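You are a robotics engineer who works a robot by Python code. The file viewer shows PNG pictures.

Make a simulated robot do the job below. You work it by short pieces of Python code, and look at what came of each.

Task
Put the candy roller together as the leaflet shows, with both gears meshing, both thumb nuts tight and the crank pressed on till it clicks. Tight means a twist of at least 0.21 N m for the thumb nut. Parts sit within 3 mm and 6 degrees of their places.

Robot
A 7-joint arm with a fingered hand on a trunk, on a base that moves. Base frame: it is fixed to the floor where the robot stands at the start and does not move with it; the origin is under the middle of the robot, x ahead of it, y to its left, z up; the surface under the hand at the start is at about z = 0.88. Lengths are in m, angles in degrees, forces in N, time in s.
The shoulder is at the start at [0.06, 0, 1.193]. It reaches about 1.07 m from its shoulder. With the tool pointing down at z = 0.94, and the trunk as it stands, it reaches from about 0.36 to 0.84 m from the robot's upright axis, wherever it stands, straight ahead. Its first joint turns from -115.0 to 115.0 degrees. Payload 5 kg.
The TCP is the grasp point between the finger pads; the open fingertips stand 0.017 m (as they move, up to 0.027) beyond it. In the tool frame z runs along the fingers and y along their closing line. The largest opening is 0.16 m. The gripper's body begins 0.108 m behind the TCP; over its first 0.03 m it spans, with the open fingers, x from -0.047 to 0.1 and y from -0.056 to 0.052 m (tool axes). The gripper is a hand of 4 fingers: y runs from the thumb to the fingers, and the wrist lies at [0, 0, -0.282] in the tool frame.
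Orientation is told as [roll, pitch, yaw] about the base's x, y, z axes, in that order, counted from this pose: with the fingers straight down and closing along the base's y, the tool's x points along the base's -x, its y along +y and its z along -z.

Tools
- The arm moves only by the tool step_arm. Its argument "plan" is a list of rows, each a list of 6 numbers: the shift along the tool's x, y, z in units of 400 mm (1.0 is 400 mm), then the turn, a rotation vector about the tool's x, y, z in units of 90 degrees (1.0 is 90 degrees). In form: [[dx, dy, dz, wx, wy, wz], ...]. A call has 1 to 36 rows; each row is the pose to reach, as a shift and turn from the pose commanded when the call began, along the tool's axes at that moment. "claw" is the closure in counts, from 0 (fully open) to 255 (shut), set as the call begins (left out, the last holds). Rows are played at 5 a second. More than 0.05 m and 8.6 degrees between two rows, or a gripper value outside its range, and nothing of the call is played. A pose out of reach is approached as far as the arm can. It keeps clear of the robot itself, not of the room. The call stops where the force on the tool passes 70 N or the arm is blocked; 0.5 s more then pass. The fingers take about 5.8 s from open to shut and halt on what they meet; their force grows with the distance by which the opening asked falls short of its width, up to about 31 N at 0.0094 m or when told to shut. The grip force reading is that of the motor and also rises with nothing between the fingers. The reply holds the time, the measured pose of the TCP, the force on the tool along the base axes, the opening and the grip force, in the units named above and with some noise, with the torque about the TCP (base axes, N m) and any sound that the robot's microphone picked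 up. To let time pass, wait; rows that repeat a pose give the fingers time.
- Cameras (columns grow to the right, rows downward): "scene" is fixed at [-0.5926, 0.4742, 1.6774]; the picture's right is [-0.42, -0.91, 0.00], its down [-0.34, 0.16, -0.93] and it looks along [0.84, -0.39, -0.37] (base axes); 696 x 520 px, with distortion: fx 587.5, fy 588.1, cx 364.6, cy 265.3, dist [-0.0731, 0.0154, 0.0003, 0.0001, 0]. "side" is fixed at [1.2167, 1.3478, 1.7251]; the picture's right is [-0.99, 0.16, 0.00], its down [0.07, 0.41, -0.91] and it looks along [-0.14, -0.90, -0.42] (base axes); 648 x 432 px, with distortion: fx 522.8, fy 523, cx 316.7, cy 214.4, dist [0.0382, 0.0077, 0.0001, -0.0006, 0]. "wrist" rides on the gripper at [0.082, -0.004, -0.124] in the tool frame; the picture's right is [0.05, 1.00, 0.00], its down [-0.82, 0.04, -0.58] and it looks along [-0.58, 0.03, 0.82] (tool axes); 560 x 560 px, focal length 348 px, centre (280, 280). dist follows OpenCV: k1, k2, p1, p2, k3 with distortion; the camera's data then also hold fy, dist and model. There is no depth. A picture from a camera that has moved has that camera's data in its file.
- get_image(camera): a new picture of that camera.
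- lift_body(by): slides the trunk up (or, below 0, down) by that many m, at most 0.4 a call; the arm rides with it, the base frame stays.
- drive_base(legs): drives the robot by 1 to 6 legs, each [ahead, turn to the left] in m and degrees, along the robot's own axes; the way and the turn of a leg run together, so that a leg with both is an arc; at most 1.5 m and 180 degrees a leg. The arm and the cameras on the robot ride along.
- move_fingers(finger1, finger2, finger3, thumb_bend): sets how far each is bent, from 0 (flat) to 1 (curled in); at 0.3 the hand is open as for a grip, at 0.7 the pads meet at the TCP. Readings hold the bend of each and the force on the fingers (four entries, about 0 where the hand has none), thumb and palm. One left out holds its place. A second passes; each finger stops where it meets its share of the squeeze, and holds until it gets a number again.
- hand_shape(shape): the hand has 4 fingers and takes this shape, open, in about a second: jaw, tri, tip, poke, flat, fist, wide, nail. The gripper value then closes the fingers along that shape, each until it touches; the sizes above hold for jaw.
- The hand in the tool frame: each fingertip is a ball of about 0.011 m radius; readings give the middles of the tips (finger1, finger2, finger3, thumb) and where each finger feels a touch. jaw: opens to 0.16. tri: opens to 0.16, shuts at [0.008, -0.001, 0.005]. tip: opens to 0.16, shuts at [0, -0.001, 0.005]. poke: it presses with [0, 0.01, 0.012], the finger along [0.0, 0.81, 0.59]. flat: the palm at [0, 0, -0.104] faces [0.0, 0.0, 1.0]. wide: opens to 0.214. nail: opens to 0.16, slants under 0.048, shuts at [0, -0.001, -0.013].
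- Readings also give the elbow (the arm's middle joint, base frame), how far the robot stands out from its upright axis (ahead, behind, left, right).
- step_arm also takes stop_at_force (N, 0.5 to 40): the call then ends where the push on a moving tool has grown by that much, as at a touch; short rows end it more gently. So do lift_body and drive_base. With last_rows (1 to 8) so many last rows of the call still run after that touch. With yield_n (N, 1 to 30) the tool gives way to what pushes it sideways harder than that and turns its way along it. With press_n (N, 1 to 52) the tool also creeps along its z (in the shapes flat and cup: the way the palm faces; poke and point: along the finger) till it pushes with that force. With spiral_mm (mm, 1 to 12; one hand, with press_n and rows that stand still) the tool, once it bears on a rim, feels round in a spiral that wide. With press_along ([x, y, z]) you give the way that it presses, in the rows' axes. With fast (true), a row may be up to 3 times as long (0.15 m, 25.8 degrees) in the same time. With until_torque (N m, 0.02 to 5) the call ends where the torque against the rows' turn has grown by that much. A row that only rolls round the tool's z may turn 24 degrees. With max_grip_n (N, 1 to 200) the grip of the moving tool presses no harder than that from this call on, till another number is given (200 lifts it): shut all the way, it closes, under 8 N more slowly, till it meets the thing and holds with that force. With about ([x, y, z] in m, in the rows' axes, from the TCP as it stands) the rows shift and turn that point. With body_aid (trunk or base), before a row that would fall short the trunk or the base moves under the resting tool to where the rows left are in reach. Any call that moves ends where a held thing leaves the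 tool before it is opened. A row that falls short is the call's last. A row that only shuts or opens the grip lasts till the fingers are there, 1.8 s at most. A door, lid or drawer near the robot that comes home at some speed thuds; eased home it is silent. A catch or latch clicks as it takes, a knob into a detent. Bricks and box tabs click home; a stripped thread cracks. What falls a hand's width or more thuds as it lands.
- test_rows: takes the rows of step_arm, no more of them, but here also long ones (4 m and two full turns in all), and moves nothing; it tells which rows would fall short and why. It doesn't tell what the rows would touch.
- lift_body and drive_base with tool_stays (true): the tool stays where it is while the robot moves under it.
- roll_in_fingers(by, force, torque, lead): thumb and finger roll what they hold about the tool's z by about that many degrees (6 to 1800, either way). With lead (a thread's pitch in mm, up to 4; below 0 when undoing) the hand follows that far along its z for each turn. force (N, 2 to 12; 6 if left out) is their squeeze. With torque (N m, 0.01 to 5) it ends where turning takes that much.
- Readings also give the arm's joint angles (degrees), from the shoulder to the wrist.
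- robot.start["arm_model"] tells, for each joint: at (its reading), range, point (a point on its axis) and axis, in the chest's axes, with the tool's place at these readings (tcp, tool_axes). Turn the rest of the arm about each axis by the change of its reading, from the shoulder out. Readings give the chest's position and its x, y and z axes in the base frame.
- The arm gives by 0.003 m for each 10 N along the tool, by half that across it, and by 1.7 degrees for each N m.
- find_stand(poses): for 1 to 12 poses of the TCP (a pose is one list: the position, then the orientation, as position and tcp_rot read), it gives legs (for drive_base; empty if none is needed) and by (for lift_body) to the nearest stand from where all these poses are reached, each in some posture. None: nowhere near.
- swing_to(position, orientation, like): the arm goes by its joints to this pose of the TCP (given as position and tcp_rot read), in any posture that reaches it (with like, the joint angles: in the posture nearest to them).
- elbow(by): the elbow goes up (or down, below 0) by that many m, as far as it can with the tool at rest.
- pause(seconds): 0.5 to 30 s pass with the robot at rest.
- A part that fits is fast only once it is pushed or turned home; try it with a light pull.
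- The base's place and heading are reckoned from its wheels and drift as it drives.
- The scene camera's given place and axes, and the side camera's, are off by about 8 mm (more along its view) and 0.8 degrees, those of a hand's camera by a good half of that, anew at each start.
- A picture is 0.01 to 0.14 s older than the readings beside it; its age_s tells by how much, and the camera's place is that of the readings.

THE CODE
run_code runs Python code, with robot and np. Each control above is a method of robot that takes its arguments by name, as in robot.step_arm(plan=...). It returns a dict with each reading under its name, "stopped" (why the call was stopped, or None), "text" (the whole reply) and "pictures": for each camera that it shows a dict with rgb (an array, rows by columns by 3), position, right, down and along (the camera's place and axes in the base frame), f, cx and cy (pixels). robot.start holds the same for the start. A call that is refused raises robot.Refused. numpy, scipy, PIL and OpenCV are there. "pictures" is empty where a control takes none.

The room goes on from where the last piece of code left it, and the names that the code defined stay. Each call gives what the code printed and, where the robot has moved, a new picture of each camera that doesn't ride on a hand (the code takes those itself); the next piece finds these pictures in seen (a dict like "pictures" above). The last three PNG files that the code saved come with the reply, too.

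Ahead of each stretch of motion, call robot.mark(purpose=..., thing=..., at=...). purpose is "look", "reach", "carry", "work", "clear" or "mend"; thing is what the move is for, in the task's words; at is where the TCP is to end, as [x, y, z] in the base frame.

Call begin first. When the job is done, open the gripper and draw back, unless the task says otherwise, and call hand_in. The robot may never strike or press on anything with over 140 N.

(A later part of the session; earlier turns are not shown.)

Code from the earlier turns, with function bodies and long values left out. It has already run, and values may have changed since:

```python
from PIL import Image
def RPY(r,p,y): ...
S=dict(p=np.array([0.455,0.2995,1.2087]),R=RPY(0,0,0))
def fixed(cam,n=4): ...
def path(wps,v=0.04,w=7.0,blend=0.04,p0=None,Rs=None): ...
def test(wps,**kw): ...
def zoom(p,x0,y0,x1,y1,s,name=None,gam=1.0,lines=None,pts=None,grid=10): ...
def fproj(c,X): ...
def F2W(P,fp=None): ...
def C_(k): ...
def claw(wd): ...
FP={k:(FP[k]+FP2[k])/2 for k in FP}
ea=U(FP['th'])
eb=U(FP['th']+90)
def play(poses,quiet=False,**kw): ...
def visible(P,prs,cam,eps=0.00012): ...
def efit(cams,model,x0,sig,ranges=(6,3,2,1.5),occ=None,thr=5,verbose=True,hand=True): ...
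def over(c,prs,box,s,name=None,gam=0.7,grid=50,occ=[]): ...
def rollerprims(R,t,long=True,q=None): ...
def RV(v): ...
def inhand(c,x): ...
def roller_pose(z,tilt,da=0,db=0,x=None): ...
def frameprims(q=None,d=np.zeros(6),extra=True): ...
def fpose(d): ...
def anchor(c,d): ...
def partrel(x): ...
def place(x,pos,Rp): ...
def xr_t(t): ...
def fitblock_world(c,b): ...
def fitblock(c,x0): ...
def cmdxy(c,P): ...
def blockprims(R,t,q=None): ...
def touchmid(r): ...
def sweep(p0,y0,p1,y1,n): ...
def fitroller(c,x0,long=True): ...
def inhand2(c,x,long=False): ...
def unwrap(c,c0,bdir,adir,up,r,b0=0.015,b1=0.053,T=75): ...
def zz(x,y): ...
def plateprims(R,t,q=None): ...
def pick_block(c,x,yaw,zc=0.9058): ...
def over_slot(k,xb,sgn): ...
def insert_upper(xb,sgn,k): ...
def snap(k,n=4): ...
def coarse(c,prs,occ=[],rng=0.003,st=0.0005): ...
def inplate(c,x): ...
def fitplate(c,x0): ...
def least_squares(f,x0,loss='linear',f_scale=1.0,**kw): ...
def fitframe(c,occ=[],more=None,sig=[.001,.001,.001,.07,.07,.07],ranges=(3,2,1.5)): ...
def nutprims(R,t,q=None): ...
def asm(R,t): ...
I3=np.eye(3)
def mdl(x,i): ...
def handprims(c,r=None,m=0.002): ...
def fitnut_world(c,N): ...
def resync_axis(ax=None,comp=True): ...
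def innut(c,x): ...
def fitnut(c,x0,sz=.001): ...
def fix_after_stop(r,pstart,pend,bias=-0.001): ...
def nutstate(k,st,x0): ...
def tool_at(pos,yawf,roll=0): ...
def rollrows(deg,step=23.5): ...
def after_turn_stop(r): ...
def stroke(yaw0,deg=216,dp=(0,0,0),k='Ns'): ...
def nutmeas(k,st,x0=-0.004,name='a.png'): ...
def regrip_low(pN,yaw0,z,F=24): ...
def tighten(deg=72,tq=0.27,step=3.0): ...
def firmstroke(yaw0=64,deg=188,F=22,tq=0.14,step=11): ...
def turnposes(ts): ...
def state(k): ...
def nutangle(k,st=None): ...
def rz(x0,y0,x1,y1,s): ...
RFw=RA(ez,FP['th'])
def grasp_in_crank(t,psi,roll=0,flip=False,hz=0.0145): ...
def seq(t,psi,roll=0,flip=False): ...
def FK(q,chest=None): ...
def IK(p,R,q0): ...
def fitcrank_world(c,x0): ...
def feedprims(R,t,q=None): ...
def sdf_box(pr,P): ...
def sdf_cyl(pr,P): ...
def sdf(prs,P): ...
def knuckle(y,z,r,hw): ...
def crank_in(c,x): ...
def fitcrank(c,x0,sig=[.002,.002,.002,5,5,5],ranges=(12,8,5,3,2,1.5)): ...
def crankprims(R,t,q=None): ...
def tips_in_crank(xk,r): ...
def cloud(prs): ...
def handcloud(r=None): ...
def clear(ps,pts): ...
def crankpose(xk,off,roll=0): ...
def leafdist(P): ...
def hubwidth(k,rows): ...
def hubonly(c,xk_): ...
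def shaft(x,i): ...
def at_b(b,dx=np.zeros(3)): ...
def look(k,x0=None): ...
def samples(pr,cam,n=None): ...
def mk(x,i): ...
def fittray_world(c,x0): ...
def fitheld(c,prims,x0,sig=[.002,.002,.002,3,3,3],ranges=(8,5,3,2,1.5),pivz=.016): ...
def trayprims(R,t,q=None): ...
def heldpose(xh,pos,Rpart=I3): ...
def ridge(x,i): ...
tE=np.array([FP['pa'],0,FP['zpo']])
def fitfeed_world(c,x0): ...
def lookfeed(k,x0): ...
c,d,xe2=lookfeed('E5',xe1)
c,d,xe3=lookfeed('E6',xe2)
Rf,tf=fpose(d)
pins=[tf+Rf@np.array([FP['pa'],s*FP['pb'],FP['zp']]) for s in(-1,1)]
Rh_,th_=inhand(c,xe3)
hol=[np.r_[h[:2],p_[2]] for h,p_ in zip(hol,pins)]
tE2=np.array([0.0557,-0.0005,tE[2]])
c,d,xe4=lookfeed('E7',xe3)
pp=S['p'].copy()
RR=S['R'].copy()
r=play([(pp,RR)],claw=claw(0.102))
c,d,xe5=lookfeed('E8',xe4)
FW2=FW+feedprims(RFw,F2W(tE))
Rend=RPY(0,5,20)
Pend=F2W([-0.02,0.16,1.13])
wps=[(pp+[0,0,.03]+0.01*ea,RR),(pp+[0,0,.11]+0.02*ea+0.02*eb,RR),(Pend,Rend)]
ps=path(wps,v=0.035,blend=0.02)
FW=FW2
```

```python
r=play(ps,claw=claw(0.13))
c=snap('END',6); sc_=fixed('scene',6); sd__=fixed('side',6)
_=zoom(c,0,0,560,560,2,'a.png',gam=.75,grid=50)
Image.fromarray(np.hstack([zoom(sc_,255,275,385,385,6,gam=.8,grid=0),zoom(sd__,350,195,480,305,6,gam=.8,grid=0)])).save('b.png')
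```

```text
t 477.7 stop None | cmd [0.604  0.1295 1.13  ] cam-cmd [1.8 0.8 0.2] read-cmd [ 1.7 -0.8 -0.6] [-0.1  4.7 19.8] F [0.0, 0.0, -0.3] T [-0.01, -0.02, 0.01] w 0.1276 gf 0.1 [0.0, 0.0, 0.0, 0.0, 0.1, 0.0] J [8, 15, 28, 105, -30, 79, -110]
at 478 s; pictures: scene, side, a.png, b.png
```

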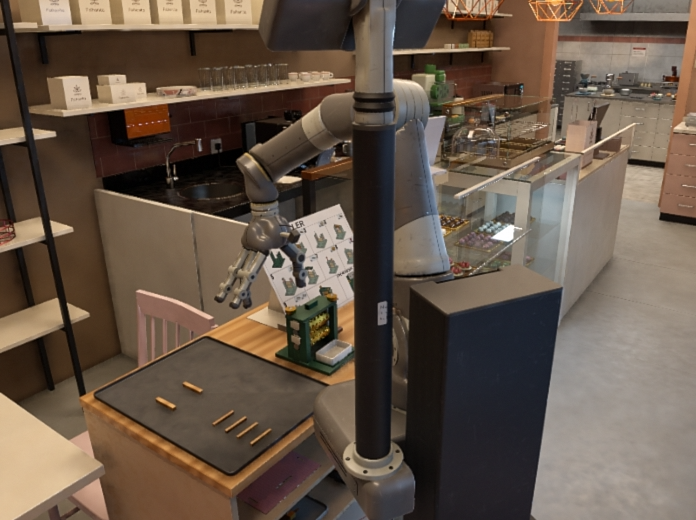

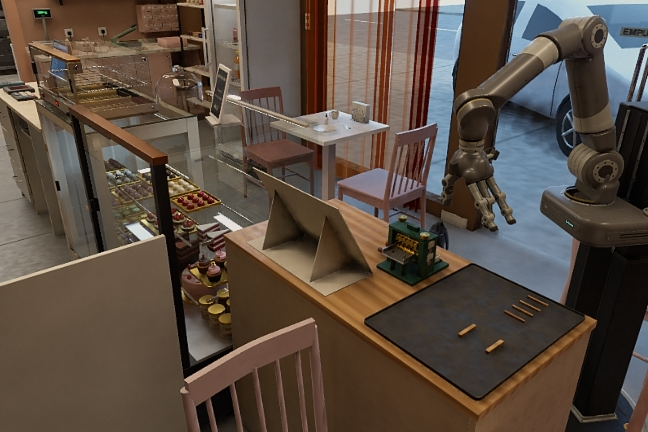

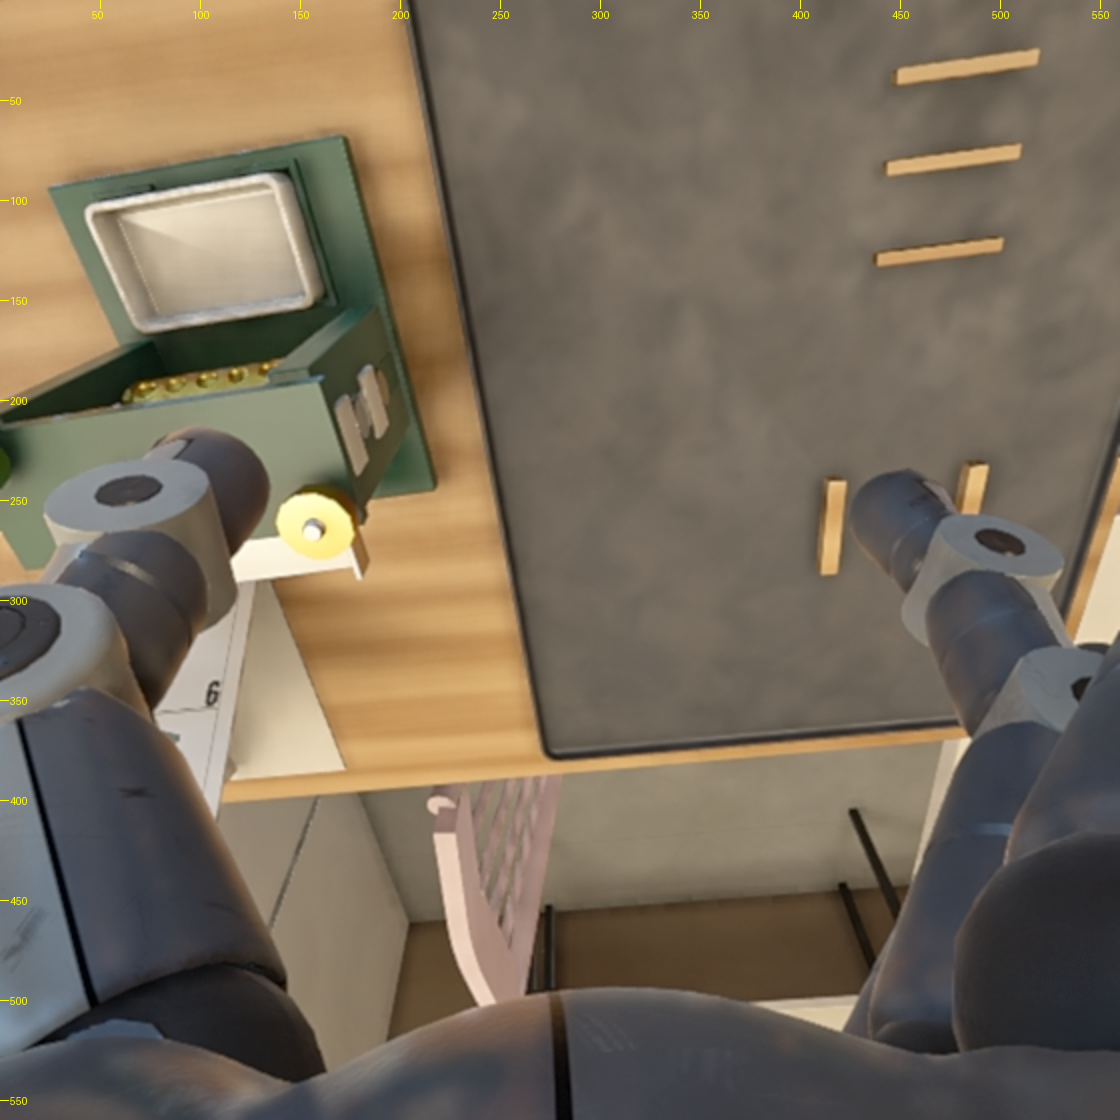

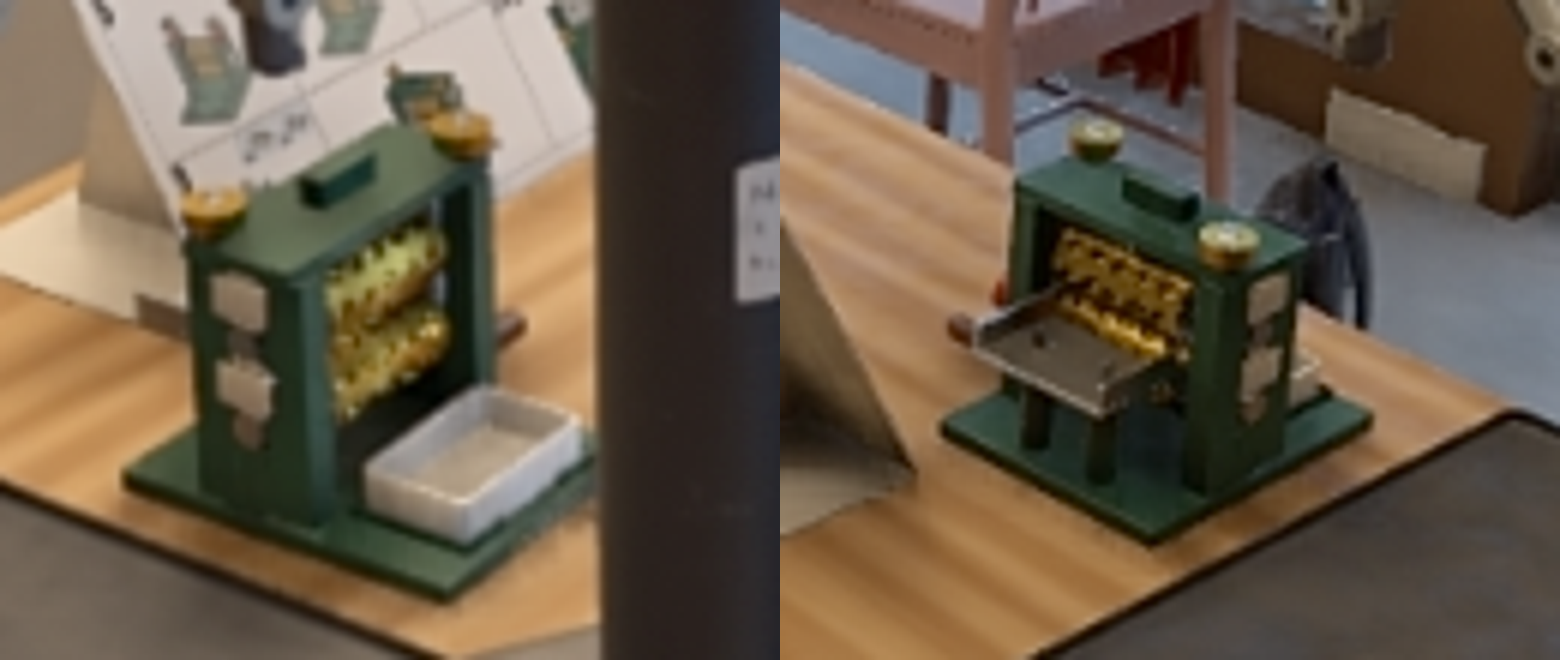

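```python
c=C_('END'); occ=trayprims(RFw,F2W([-0.065,0,0.893]))+feedprims(RFw,F2W(tE+[0,0,.001]))
dd=fitframe(c,occ,more=asm,sig=[.002,.002,.002,.3,.3,.3]); Rf,tf=fpose(dd)
y=efit([c],lambda x,i:trayprims(Rf@RV(x[3:]),tf+Rf@x[:3]),[-0.065,-0.001,0.8928,0,0,0],[.002,.002,.002,2,2,2],ranges=(4,3,2,1.5),occ=lambda i:frameprims(FP,dd)[1:])
Image.fromarray(np.hstack([zoom(c,10,55,200,195,5,gam=.6,grid=50),zoom(C_('T12'),300,285,380,425,5,gam=.45,grid=50)])).save('a.png')
```

```text
fit [0.0, 4e-05, 5e-05, -0.05483, -0.02212, -0.01229] sd [0.00013, 6e-05, 0.00026, 0.03605, 0.05904, 0.0394] n [987] med 0.14
fit [-0.06611, -0.00452, 0.8885, -0.42927, 0.0927, 0.00639] sd [0.00027, 0.0004, 0.00073, 0.34777, 0.79978, 0.19619] n [125] med 0.07
at 478 s; pictures: a.png
```

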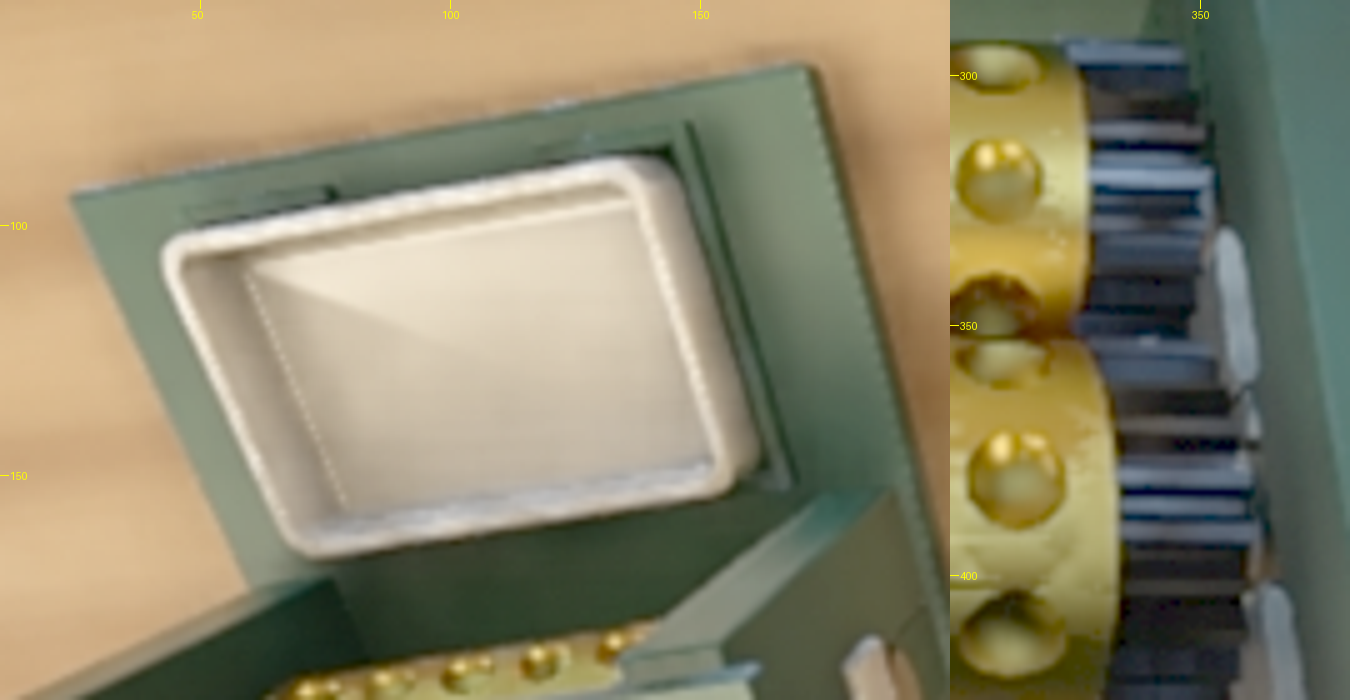

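Request:
hand_in()

```text
Handed in.
```

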